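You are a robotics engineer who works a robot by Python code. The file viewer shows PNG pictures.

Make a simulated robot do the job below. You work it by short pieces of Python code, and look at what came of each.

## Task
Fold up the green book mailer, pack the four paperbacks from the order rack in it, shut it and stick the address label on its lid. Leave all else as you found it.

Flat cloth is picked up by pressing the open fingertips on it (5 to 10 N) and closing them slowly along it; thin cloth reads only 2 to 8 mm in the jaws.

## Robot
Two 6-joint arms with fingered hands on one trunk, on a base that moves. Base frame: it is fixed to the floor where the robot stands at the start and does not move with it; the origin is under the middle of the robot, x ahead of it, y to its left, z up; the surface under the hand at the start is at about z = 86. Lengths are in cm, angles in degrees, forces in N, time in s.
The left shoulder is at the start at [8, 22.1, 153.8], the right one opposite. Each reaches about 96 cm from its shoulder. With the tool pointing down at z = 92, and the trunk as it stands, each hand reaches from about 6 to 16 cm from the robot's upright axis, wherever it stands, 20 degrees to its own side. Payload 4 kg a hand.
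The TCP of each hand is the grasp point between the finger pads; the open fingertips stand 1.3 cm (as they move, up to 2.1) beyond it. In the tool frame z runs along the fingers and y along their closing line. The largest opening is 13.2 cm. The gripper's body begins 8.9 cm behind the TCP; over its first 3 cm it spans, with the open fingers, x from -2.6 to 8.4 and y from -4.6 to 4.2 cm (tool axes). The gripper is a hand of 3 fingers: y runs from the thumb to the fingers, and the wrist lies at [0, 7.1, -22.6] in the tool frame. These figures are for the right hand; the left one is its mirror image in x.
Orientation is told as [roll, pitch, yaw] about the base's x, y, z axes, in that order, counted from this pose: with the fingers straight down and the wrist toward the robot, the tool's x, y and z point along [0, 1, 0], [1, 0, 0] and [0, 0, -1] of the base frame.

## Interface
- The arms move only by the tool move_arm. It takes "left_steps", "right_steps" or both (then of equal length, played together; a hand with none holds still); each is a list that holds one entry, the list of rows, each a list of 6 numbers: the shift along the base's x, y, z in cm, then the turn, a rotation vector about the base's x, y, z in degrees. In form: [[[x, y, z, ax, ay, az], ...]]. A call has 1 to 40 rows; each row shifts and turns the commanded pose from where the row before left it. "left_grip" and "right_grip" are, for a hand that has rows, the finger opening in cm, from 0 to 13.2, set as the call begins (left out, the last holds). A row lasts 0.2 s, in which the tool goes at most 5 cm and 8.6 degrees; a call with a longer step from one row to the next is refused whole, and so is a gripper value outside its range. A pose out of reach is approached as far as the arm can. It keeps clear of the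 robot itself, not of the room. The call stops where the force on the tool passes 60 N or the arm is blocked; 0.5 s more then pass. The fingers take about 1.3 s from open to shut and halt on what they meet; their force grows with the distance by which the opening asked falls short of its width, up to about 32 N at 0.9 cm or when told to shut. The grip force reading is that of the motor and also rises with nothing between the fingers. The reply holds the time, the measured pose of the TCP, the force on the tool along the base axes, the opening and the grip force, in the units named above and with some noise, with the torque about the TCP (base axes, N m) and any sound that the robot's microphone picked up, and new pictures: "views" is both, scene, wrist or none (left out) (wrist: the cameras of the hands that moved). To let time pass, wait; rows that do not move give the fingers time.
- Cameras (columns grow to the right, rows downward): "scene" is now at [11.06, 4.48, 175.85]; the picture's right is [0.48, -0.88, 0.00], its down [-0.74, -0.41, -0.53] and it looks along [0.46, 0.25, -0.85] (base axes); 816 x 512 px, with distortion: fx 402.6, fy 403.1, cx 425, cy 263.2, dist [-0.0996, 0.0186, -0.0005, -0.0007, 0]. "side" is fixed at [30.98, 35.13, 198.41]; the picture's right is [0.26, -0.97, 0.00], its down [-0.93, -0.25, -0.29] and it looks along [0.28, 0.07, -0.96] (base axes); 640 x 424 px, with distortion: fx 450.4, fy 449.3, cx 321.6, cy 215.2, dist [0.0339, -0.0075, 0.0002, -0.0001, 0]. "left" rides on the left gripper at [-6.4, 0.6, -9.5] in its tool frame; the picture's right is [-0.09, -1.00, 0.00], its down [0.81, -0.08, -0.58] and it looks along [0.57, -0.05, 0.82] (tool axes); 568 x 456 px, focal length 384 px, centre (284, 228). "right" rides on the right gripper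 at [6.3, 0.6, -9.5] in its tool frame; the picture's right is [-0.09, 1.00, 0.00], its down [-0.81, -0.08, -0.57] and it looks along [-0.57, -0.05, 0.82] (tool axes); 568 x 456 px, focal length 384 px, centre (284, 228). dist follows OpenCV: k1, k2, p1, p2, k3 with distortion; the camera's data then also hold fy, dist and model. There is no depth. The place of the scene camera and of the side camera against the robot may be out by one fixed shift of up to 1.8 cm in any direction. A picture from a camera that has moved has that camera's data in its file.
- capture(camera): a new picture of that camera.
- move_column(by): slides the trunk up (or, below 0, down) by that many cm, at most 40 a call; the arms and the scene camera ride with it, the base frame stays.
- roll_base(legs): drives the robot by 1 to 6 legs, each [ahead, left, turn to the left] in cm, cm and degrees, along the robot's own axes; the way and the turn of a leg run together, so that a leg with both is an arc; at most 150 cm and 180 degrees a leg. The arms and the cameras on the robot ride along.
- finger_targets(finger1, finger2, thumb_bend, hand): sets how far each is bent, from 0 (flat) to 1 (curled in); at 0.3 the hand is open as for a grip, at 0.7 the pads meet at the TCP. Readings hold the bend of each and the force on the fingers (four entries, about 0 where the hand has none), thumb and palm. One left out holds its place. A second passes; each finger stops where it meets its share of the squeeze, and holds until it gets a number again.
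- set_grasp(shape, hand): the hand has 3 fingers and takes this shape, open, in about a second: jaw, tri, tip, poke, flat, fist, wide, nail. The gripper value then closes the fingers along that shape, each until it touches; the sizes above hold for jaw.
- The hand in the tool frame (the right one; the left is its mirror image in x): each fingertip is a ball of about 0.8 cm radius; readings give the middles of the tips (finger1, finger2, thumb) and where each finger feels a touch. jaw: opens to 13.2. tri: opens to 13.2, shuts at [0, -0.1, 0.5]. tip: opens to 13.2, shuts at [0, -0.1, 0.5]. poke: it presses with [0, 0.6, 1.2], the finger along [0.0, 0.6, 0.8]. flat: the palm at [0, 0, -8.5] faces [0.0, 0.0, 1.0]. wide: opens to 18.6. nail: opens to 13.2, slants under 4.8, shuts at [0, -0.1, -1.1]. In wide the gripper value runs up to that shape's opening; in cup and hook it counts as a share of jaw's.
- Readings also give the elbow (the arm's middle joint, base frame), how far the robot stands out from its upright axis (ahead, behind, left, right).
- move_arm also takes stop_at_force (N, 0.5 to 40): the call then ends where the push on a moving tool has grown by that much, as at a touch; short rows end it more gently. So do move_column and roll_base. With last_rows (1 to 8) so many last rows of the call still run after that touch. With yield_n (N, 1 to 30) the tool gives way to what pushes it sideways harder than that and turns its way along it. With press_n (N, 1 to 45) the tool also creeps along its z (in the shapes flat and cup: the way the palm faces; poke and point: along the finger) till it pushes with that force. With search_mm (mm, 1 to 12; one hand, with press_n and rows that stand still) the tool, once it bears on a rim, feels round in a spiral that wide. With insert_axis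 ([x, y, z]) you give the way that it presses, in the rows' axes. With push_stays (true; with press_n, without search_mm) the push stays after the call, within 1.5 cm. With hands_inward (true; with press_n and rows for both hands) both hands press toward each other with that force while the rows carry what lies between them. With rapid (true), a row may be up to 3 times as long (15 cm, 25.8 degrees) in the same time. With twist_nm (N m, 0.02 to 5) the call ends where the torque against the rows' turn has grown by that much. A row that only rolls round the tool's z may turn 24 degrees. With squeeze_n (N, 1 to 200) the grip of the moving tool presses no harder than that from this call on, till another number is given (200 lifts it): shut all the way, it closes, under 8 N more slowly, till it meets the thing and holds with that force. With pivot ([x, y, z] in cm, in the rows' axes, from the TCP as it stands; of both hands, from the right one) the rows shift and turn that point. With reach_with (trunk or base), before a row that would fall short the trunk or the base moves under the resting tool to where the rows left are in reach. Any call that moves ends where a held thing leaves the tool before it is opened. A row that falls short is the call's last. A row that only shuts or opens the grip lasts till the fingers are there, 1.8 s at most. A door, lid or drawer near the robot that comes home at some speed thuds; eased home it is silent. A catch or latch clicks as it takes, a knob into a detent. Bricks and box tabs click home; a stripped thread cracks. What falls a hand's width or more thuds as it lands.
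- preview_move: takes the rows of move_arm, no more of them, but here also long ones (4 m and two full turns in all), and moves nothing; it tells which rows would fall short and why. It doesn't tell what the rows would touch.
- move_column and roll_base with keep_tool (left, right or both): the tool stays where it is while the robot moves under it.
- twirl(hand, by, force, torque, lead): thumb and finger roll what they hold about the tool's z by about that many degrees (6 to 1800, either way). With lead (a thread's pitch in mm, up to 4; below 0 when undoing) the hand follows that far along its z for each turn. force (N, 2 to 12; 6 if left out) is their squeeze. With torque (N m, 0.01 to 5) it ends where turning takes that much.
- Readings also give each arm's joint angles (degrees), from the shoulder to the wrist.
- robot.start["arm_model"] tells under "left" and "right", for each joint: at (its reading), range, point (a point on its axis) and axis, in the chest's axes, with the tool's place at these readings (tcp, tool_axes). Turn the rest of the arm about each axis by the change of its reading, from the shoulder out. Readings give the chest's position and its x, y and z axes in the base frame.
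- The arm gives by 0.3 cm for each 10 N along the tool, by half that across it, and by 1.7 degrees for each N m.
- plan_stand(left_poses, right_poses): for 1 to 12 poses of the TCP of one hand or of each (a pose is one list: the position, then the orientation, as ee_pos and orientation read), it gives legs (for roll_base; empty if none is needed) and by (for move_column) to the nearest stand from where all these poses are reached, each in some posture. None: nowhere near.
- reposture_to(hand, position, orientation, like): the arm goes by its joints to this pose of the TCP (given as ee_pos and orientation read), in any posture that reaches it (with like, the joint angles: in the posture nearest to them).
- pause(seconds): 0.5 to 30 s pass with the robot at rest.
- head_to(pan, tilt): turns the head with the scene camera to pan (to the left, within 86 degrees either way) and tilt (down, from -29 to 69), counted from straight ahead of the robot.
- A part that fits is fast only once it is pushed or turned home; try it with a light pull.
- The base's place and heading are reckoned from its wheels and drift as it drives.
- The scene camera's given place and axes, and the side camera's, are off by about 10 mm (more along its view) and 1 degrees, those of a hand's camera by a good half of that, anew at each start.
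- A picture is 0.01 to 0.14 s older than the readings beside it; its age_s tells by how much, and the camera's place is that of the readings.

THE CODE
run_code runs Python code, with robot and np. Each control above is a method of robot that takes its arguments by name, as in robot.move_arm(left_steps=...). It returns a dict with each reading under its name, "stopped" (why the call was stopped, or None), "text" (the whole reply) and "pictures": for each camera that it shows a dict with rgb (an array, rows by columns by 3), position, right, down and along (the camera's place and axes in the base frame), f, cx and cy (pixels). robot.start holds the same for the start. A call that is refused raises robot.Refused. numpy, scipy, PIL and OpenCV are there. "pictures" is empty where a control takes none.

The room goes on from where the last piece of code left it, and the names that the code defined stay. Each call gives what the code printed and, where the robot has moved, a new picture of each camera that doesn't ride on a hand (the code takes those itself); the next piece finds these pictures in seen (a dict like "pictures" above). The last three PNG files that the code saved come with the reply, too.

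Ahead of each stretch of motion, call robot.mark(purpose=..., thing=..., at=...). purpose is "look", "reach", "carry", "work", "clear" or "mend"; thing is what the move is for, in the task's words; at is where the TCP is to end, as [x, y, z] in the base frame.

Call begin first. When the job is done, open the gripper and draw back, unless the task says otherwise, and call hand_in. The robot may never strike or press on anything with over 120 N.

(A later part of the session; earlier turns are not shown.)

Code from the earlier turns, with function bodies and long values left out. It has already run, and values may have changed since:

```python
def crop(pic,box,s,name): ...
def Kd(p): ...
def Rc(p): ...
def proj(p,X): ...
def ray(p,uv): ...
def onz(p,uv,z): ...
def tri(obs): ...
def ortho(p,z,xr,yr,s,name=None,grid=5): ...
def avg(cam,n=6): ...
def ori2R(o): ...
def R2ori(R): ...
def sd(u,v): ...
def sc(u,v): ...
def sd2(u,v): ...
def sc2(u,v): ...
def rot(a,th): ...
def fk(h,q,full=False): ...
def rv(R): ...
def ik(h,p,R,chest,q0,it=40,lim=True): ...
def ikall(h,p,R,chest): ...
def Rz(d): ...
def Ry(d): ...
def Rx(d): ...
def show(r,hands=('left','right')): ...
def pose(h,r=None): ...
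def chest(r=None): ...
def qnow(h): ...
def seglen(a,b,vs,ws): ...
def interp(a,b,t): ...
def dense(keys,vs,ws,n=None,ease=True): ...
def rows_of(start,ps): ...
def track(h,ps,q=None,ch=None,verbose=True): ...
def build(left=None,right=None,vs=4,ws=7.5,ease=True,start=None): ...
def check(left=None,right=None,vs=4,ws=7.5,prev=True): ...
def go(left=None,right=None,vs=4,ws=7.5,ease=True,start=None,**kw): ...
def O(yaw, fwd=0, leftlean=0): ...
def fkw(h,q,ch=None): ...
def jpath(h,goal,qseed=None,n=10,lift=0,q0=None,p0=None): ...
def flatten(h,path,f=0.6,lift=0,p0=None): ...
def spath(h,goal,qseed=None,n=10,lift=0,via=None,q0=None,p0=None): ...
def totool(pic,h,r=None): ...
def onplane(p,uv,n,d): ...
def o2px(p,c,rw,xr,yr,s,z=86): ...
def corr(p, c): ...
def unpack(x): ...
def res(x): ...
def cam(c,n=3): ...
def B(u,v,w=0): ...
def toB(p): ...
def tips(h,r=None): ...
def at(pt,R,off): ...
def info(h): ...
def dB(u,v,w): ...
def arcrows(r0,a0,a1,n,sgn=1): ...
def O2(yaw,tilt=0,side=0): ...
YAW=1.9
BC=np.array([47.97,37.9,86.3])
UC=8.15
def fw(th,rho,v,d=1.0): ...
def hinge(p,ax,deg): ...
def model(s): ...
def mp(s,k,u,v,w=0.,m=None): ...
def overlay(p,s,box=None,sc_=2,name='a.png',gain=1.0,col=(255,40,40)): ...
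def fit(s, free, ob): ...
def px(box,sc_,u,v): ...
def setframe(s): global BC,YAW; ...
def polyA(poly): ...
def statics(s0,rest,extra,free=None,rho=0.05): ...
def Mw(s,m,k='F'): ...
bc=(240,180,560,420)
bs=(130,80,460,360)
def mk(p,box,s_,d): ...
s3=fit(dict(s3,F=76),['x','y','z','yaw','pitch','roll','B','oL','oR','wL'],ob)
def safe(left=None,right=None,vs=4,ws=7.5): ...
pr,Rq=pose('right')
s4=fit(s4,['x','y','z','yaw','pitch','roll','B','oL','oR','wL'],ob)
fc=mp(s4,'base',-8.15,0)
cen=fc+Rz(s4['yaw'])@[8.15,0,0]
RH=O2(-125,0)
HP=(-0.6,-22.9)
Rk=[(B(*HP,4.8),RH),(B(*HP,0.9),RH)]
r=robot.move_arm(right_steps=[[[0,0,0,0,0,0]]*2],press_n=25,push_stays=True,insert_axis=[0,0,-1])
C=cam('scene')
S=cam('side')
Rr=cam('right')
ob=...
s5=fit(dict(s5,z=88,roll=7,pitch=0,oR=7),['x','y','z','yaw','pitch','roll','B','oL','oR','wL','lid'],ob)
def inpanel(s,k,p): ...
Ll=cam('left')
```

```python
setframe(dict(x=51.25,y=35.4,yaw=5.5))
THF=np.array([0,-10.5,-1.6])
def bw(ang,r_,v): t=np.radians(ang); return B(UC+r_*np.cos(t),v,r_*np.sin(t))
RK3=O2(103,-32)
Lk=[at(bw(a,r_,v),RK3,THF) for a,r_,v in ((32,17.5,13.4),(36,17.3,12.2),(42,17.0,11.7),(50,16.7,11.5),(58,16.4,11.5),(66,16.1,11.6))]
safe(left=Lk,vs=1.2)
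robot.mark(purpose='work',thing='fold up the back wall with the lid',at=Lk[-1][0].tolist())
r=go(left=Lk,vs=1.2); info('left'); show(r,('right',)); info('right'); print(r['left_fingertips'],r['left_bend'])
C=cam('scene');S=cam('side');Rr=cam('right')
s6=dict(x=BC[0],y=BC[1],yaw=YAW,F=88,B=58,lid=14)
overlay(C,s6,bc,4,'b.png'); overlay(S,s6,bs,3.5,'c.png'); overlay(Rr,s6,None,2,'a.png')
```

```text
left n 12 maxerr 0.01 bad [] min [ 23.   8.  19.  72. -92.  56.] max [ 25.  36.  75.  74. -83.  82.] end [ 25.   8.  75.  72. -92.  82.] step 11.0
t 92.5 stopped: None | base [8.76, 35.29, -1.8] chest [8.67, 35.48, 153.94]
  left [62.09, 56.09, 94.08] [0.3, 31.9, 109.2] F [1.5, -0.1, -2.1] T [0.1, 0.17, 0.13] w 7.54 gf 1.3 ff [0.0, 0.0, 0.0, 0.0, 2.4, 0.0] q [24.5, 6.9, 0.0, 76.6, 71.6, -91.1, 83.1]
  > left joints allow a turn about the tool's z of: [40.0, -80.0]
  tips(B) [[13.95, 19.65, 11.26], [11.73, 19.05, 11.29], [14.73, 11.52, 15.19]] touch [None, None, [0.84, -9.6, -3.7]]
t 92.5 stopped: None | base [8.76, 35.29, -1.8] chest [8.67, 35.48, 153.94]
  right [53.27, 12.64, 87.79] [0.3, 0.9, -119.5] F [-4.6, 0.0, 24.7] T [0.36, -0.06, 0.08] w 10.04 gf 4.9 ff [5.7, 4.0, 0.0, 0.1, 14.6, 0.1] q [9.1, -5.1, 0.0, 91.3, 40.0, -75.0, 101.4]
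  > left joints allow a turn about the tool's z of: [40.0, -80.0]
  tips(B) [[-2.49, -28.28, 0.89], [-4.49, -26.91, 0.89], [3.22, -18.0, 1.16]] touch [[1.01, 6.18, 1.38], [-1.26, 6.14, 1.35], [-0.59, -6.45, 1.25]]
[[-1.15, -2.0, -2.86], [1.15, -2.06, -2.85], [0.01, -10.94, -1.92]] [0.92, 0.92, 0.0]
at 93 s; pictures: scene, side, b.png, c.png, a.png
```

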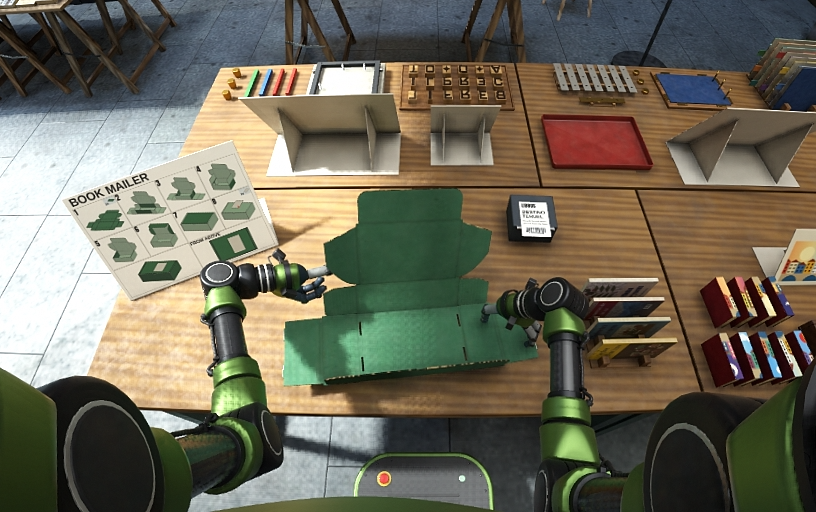

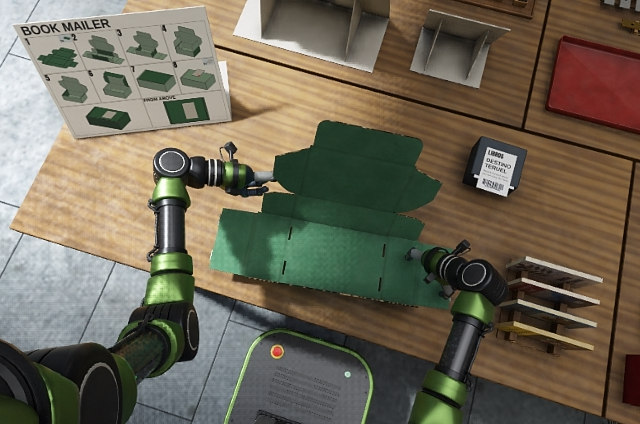

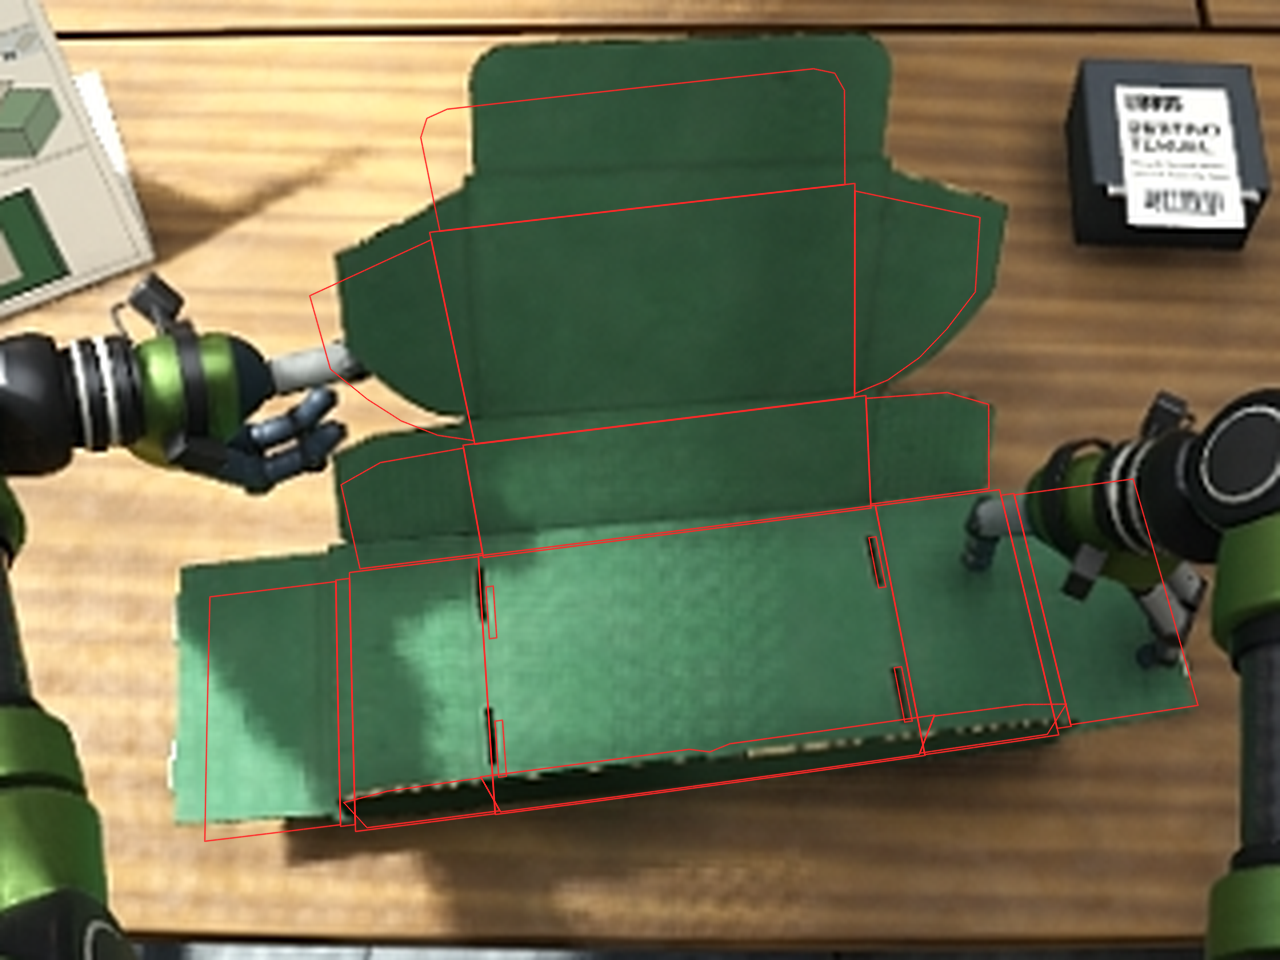

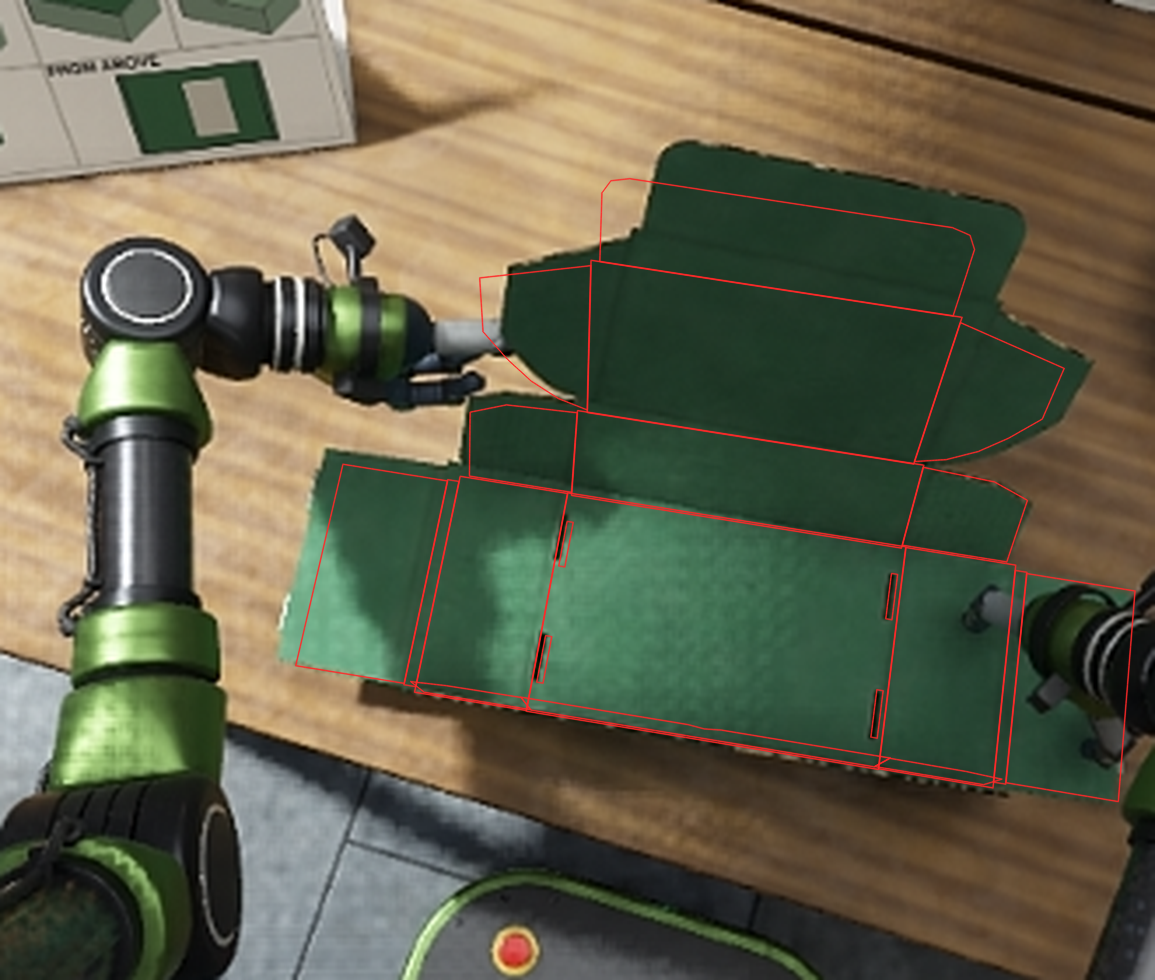

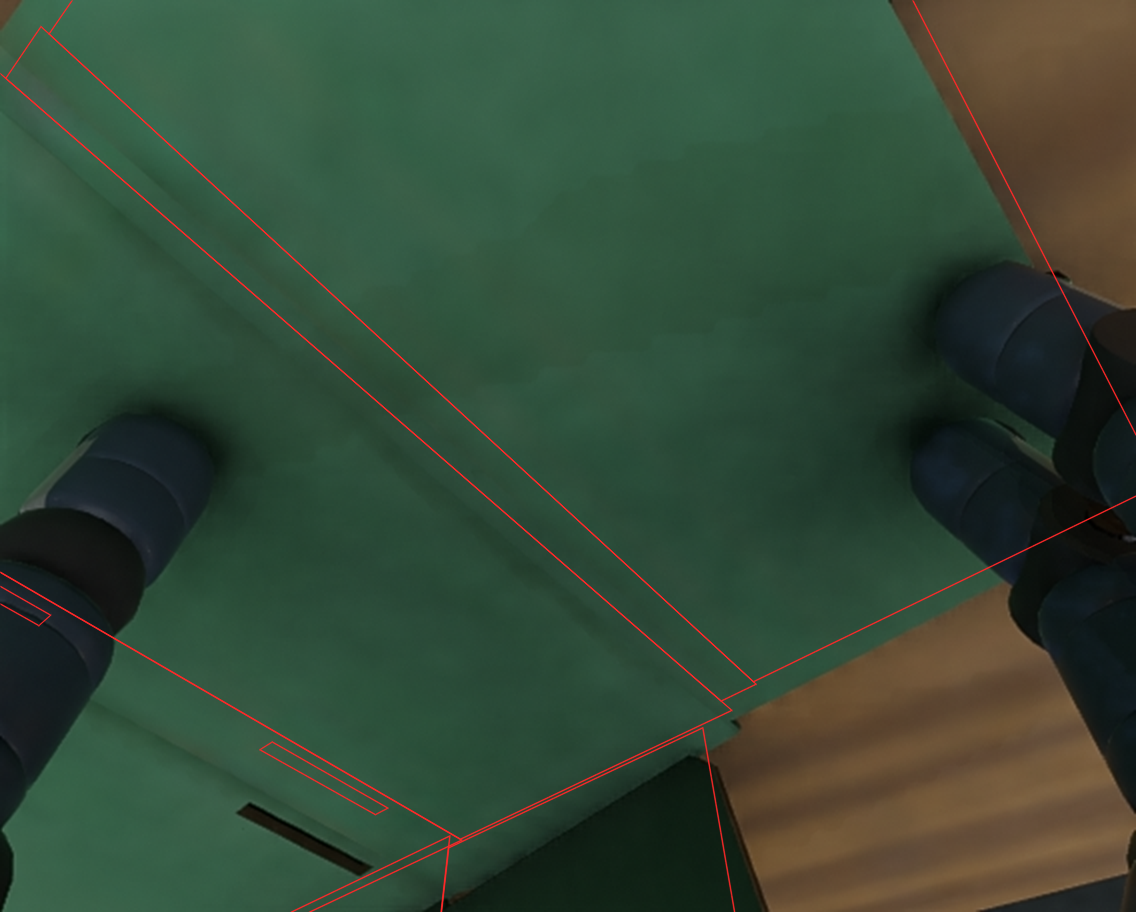

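```python
RK4=O2(97,-32)
Lk=[at(bw(a,r_,v),interp((BC,RK3),(BC,RK4),i/5)[1],THF) for i,(a,r_,v) in enumerate(((74,15.9,11.6),(82,15.6,11.6),(90,15.4,11.7),(97,15.2,11.8),(104,15.0,11.9),(111,14.9,12.0)))]
safe(left=Lk,vs=1.3)
robot.mark(purpose='work',thing='fold up the back wall with the lid',at=Lk[-1][0].tolist())
r=go(left=Lk,vs=1.3); info('left'); show(r,('right',)); info('right'); print(r['left_fingertips'],r['left_bend'])
C=cam('scene');S=cam('side');Rr=cam('right')
s6=dict(x=BC[0],y=BC[1],yaw=YAW,F=88,B=105,lid=18)
overlay(C,s6,bc,4,'b.png'); overlay(S,s6,bs,3.5,'c.png'); overlay(Rr,s6,None,2,'a.png')
```

```text
left n 10 maxerr 0.02 bad [] min [  25.   -5.   77.   70. -103.   79.] max [ 30.   7.  88.  72. -92.  84.] end [  30.   -5.   88.   70. -103.   79.] step 3.0
t 95.3 stopped: None | base [8.76, 35.29, -1.8] chest [8.62, 35.53, 153.95]
  left [51.2, 55.52, 93.3] [-0.1, 32.5, 102.4] F [1.6, 0.4, 1.9] T [-0.1, 0.07, 0.08] w 7.4 gf 0.9 ff [0.0, 0.0, 0.0, 0.0, 1.5, 0.0] q [30.5, -5.6, 0.0, 89.1, 70.2, -102.9, 78.7]
  > left joints allow a turn about the tool's z of: [20.0, -90.0]
  tips(B) [[3.03, 20.02, 10.49], [0.76, 19.69, 10.51], [2.83, 12.09, 14.28]] touch [None, None, [0.69, -10.63, -1.43]]
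t 95.3 stopped: None | base [8.76, 35.29, -1.8] chest [8.62, 35.53, 153.95]
  right [53.33, 12.73, 87.59] [0.5, -0.5, -119.6] F [-0.5, 3.7, 24.5] T [-0.37, 0.25, 0.13] w 9.88 gf 0.7 ff [8.3, 7.7, 0.1, 0.1, 8.4, 0.1] q [8.2, -4.8, 0.0, 90.9, 38.6, -74.6, 102.2]
  > left joints allow a turn about the tool's z of: [20.0, -90.0]
  tips(B) [[-2.44, -28.2, 0.83], [-4.43, -26.83, 0.83], [3.3, -17.94, 0.82]] touch [[0.83, 6.24, 1.23], [-1.39, 6.13, 1.3], [-0.27, -6.45, 1.24]]
[[-1.15, -2.0, -2.86], [1.15, -2.06, -2.85], [0.01, -10.66, -1.84]] [0.92, 0.92, 0.01]
at 96 s; pictures: scene, side, b.png, c.png, a.png
```

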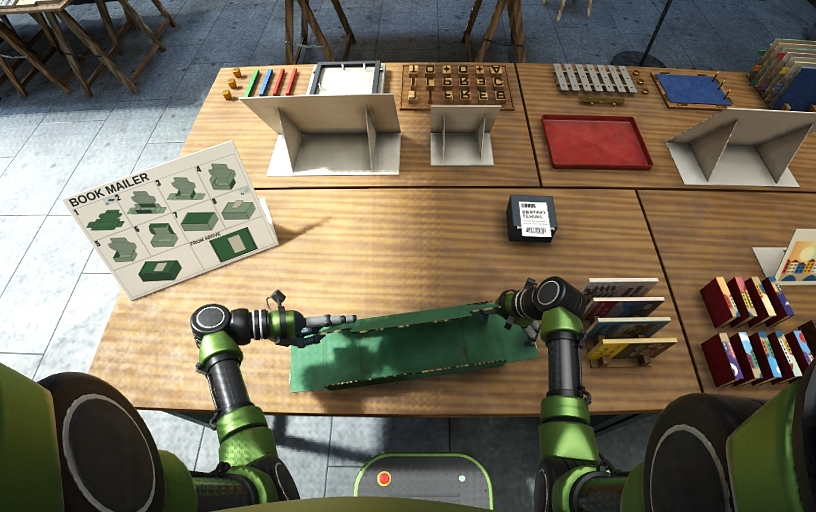

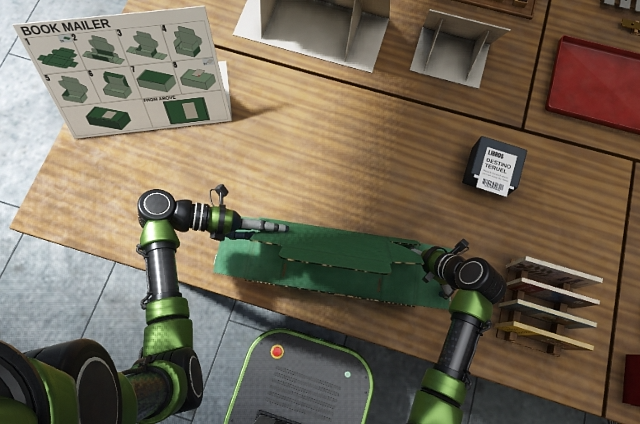

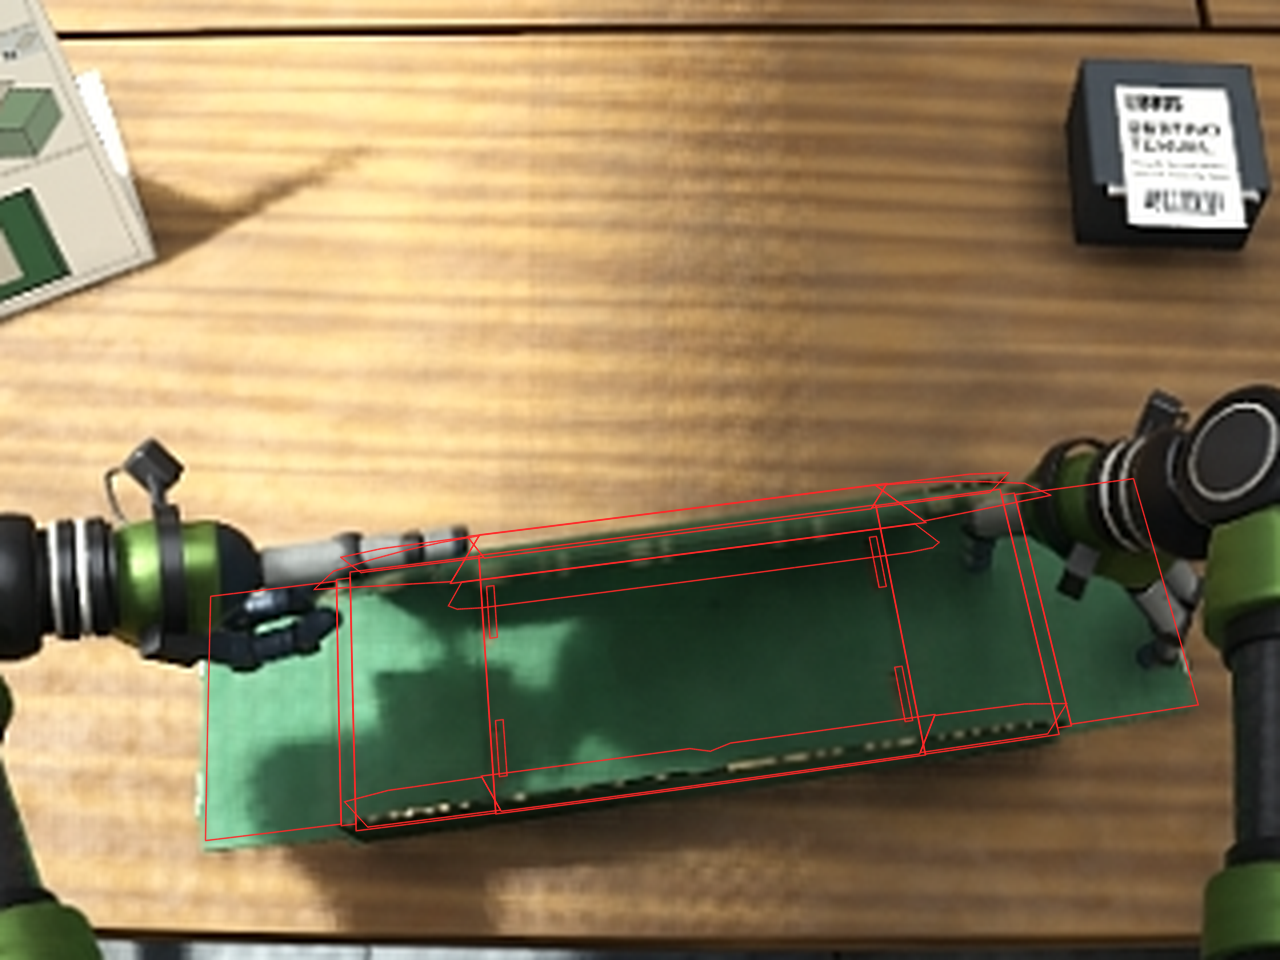

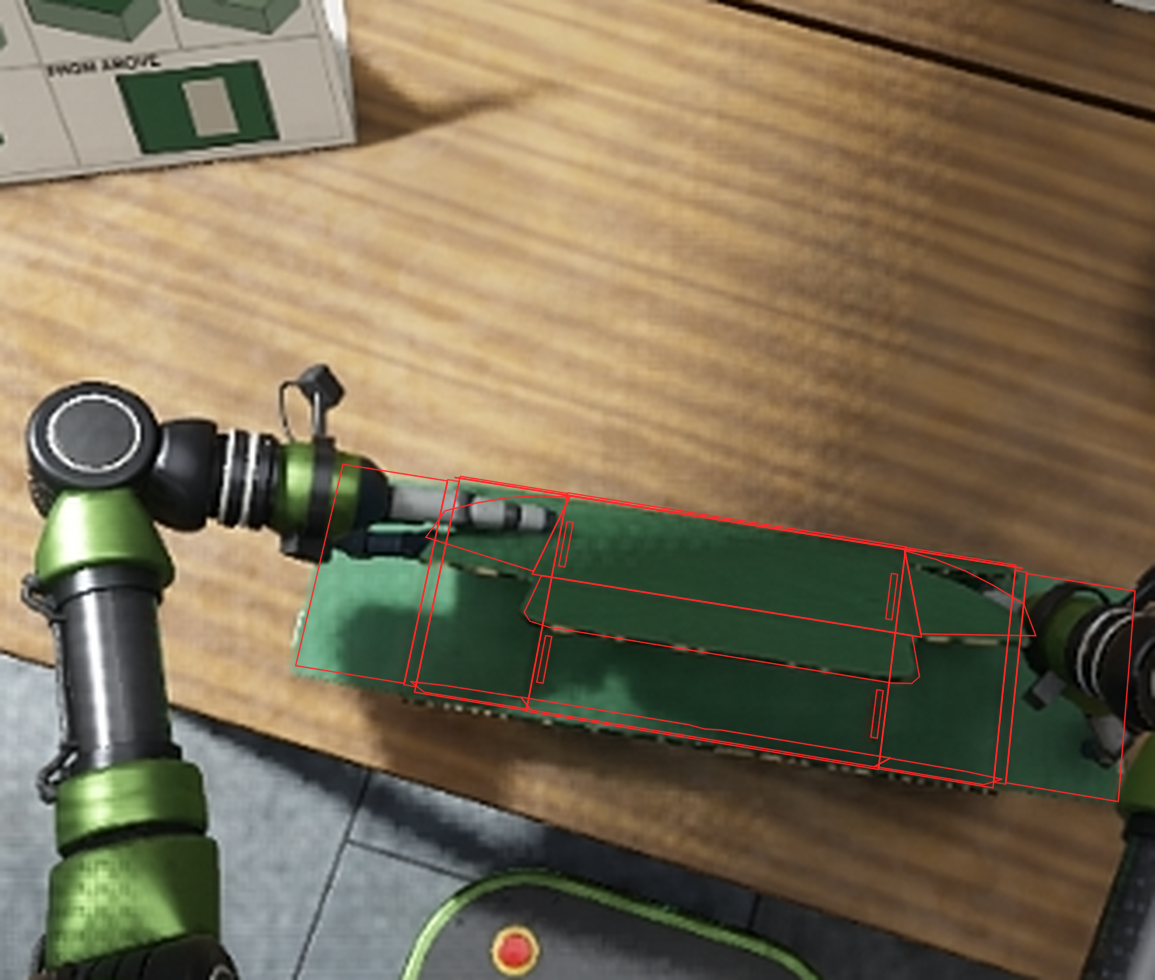

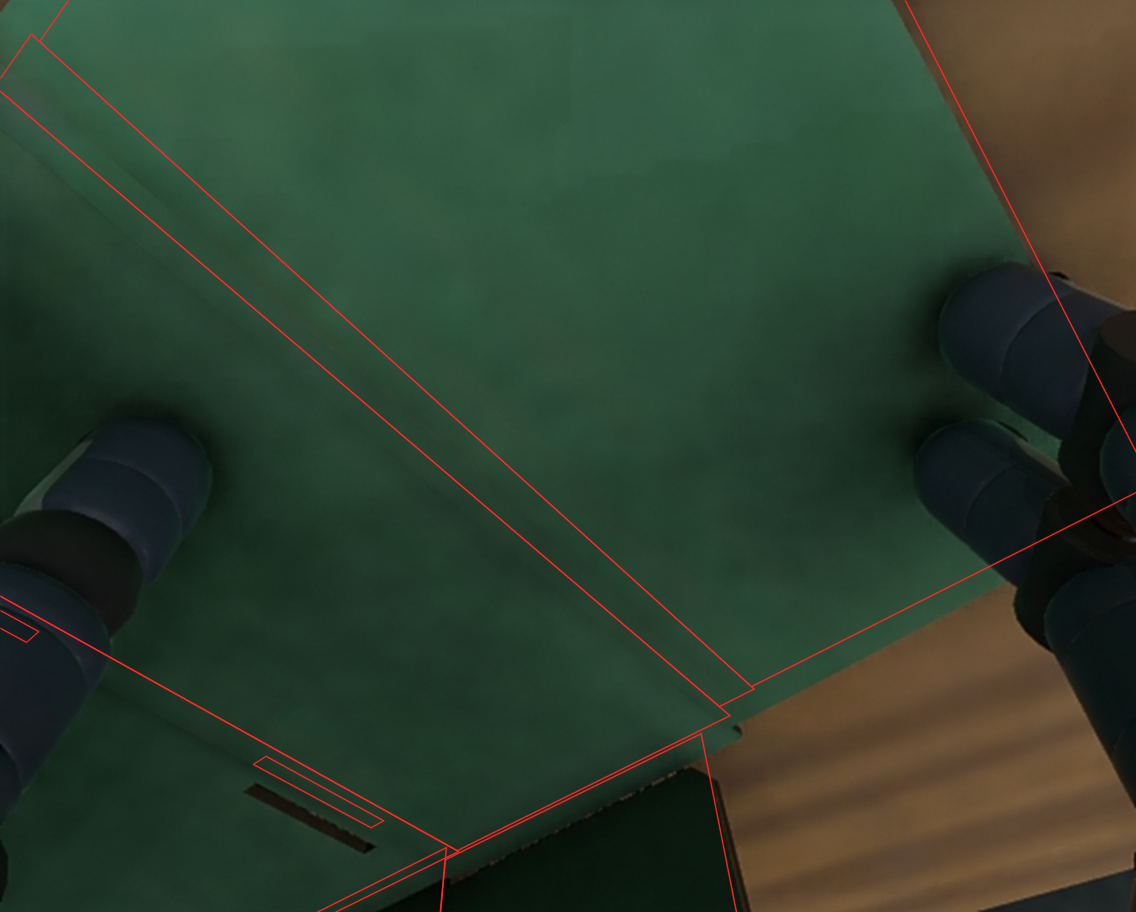

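```python
RK5=O2(95,-28)
Lk=[at(bw(a,r_,v),interp((BC,RK4),(BC,RK5),(i+1)/4)[1],THF) for i,(a,r_,v) in enumerate(((117,14.8,12.0),(123,14.7,12.0),(129,14.6,12.0),(135,14.5,12.0)))]
safe(left=Lk,vs=1.0)
robot.mark(purpose='work',thing='fold up the back wall with the lid',at=Lk[-1][0].tolist())
r=go(left=Lk,vs=1.0); info('left'); show(r,('right',)); info('right'); print(r['left_fingertips'],r['left_bend'])
C=cam('scene');S=cam('side');Ll=cam('left')
s6=dict(x=BC[0]-0.2,y=BC[1]+0.1,yaw=YAW+0.6,F=79,B=131,lid=16)
overlay(C,s6,(240,240,560,480),4,'b.png'); overlay(S,s6,(130,160,460,400),3.5,'c.png'); overlay(Ll,s6,None,2,'a.png',gain=1.5)
```

```text
left n 7 maxerr 0.01 bad [] min [  31.  -10.   88.   64. -104.   73.] max [  32.   -5.   90.   70. -103.   78.] end [  32.  -10.   90.   64. -104.   73.] step 1.0
t 97.8 stopped: None | base [8.76, 35.29, -1.8] chest [8.59, 35.48, 154.0]
  left [46.6, 55.65, 90.26] [-0.1, 28.1, 100.7] F [1.5, 0.7, 2.1] T [-0.18, 0.11, 0.14] w 7.63 gf 1.3 ff [0.0, 0.0, 0.0, 0.0, 2.4, 0.1] q [32.5, -10.6, 0.0, 91.0, 64.2, -104.0, 73.2]
  > left joints allow a turn about the tool's z of: [20.0, -80.0]
  tips(B) [[-1.51, 20.29, 7.43], [-3.79, 20.02, 7.44], [-1.95, 11.97, 11.01]] touch [None, None, [0.54, -10.77, -1.58]]
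t 97.8 stopped: None | base [8.76, 35.29, -1.8] chest [8.59, 35.48, 154.0]
  right [53.33, 12.72, 87.59] [0.6, -0.5, -119.6] F [-1.6, 2.1, 25.1] T [-0.36, 0.24, 0.17] w 9.92 gf 0.1 ff [8.3, 8.5, 0.0, 0.1, 9.2, 0.0] q [8.2, -4.8, 0.0, 91.0, 38.5, -74.6, 102.1]
  > left joints allow a turn about the tool's z of: [20.0, -80.0]
  tips(B) [[-2.44, -28.21, 0.83], [-4.43, -26.84, 0.83], [3.3, -17.95, 0.82]] touch [[0.9, 6.21, 1.3], [-1.53, 6.22, 1.22], [-0.32, -6.5, 1.3]]
[[-1.15, -2.0, -2.86], [1.15, -2.06, -2.85], [0.04, -10.96, -2.14]] [0.92, 0.92, 0.0]
at 98 s; pictures: scene, side, b.png, c.png, a.png
```

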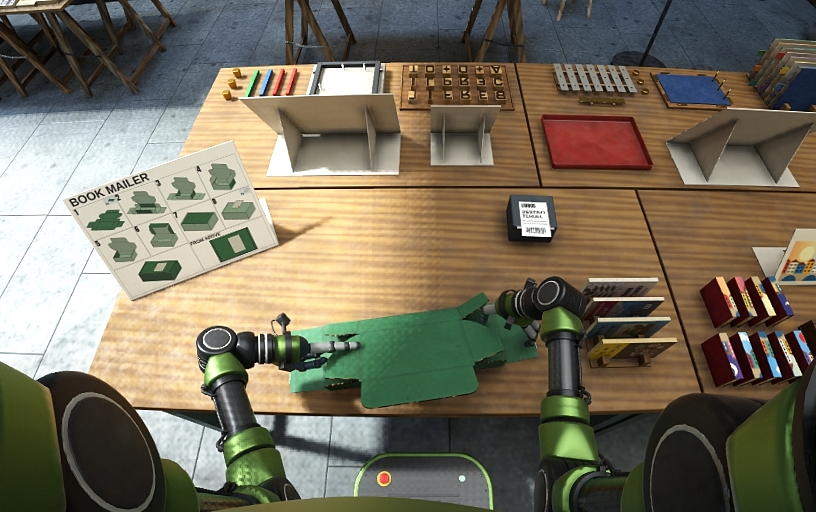

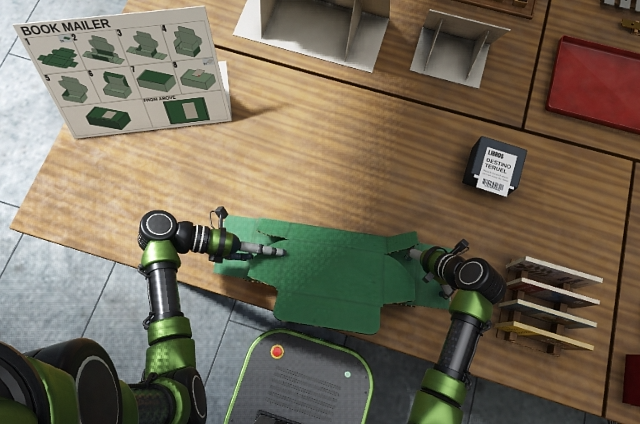

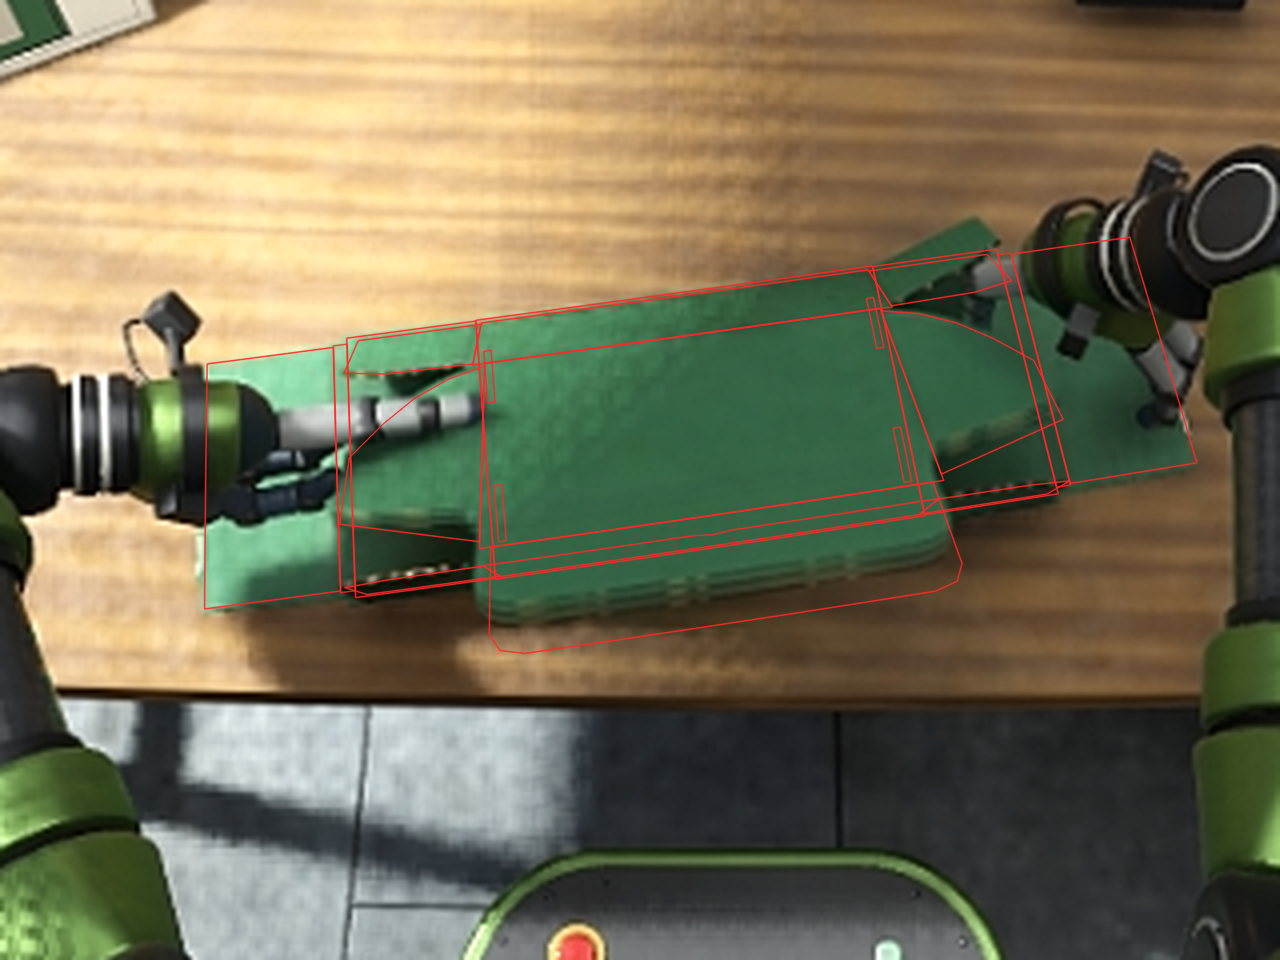

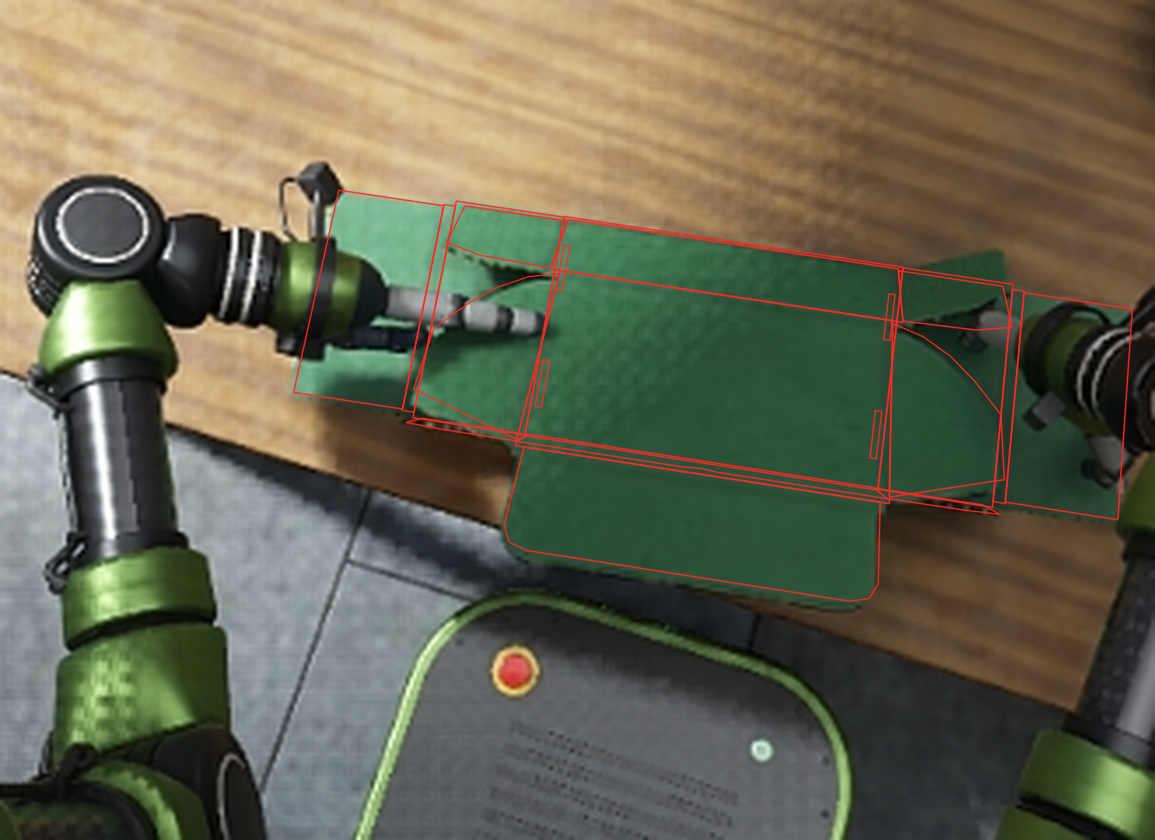

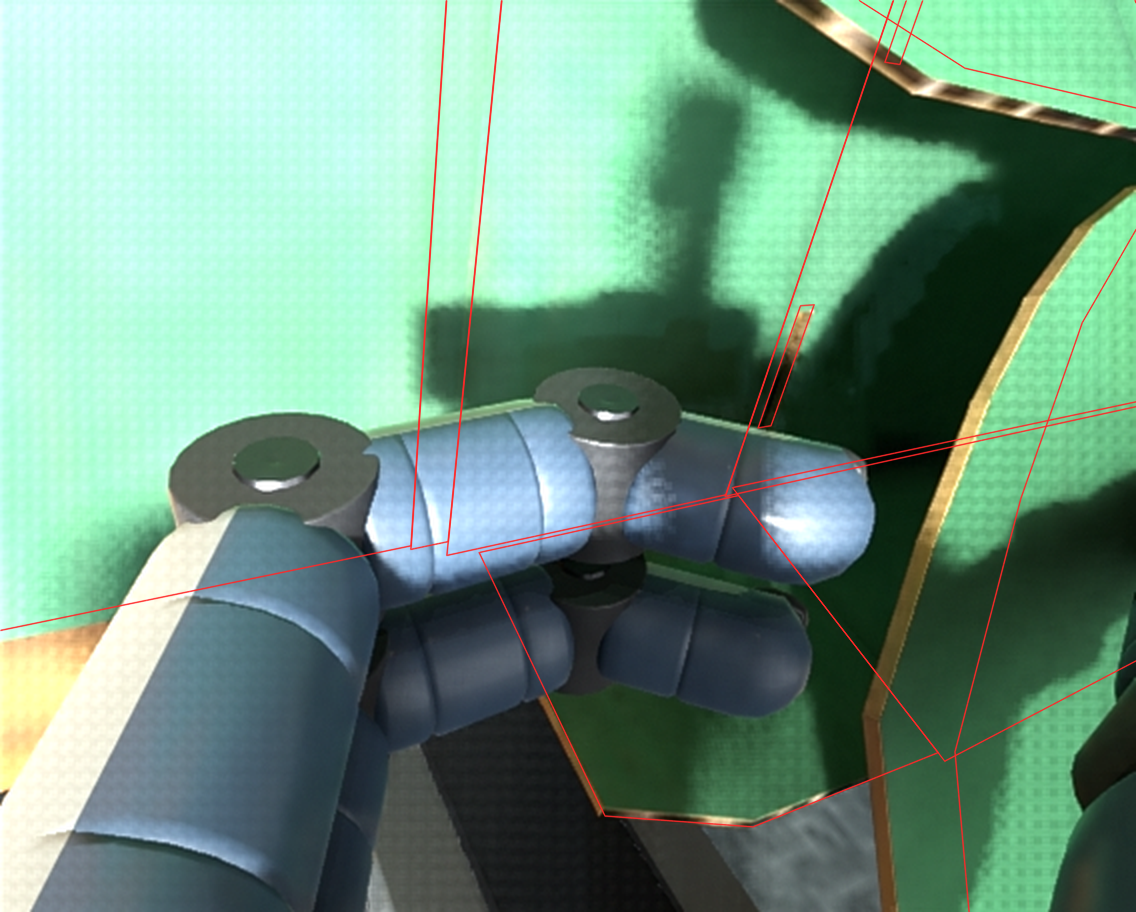

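```python
Lk=[at(bw(a,r_,v),RK5,THF) for a,r_,v in ((127,14.6,12.1),(116,14.8,12.2),(104,14.9,12.4),(92,14.9,12.6),(80,14.6,13.5),(72,14,15))]
safe(left=Lk,vs=1.8)
robot.mark(purpose='clear',thing='back wall with the lid',at=Lk[-1][0].tolist())
r=go(left=Lk,vs=1.8); info('left')
r=robot.finger_targets(thumb_bend=0.12,hand='left'); show(r); print(r['left_fingertips'],r['left_bend'])
C=cam('scene');S=cam('side');Ll=cam('left');Rr=cam('right')
s6=dict(s6,B=91,lid=2)
overlay(C,s6,bc,4,'b.png'); overlay(S,s6,(130,120,460,360),3.5,'c.png'); overlay(Ll,s6,None,2,'a.png',gain=1.2)
```

```text
left n 11 maxerr 0.02 bad [] min [  27.   -9.   70.   65. -104.   74.] max [  32.   12.   91.   67. -101.   82.] end [  28.   12.   70.   66. -101.   77.] step 5.0
t 101.8 stopped: None | base [8.76, 35.29, -1.8] chest [8.64, 35.49, 154.0]
  left [60.69, 59.85, 93.29] [-0.3, 27.9, 99.8] F [-0.3, 0.2, -0.6] T [-0.01, 0.03, 0.03] w 7.16 gf 0.1 ff [0.1, 0.1, 0.1, 0.0, 0.0, 0.1] q [27.7, 11.0, 0.0, 72.2, 65.5, -101.4, 77.3]
  > left joints allow a turn about the tool's z of: [20.0, -90.0]
  tips(B) [[12.9, 23.09, 10.46], [10.62, 22.86, 10.47], [12.34, 14.92, 13.21]] touch None
t 102.6 stopped: None | base [8.76, 35.29, -1.8] chest [8.64, 35.49, 154.0]
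  left [60.71, 59.84, 93.29] [-0.3, 27.9, 99.8] F [-0.3, 0.4, -0.3] T [-0.01, 0.0, 0.03] w 6.32 gf 0.0 ff [0.1, 0.1, 0.0, 0.0, 0.0, 0.0] q [27.7, 11.0, 0.0, 72.1, 65.5, -101.4, 77.3]
  right [53.34, 12.74, 87.59] [0.5, -0.5, -119.6] F [-2.1, 1.8, 25.1] T [-0.33, 0.32, 0.09] w 9.92 gf 0.6 ff [8.6, 7.9, 0.1, 0.0, 8.5, 0.1] q [8.2, -4.8, 0.0, 91.0, 38.6, -74.7, 102.2]
[[-1.15, -2.0, -2.86], [1.15, -2.06, -2.85], [0.09, -9.31, -0.54]] [0.92, 0.92, 0.03]
at 103 s; pictures: scene, side, b.png, c.png, a.png
```

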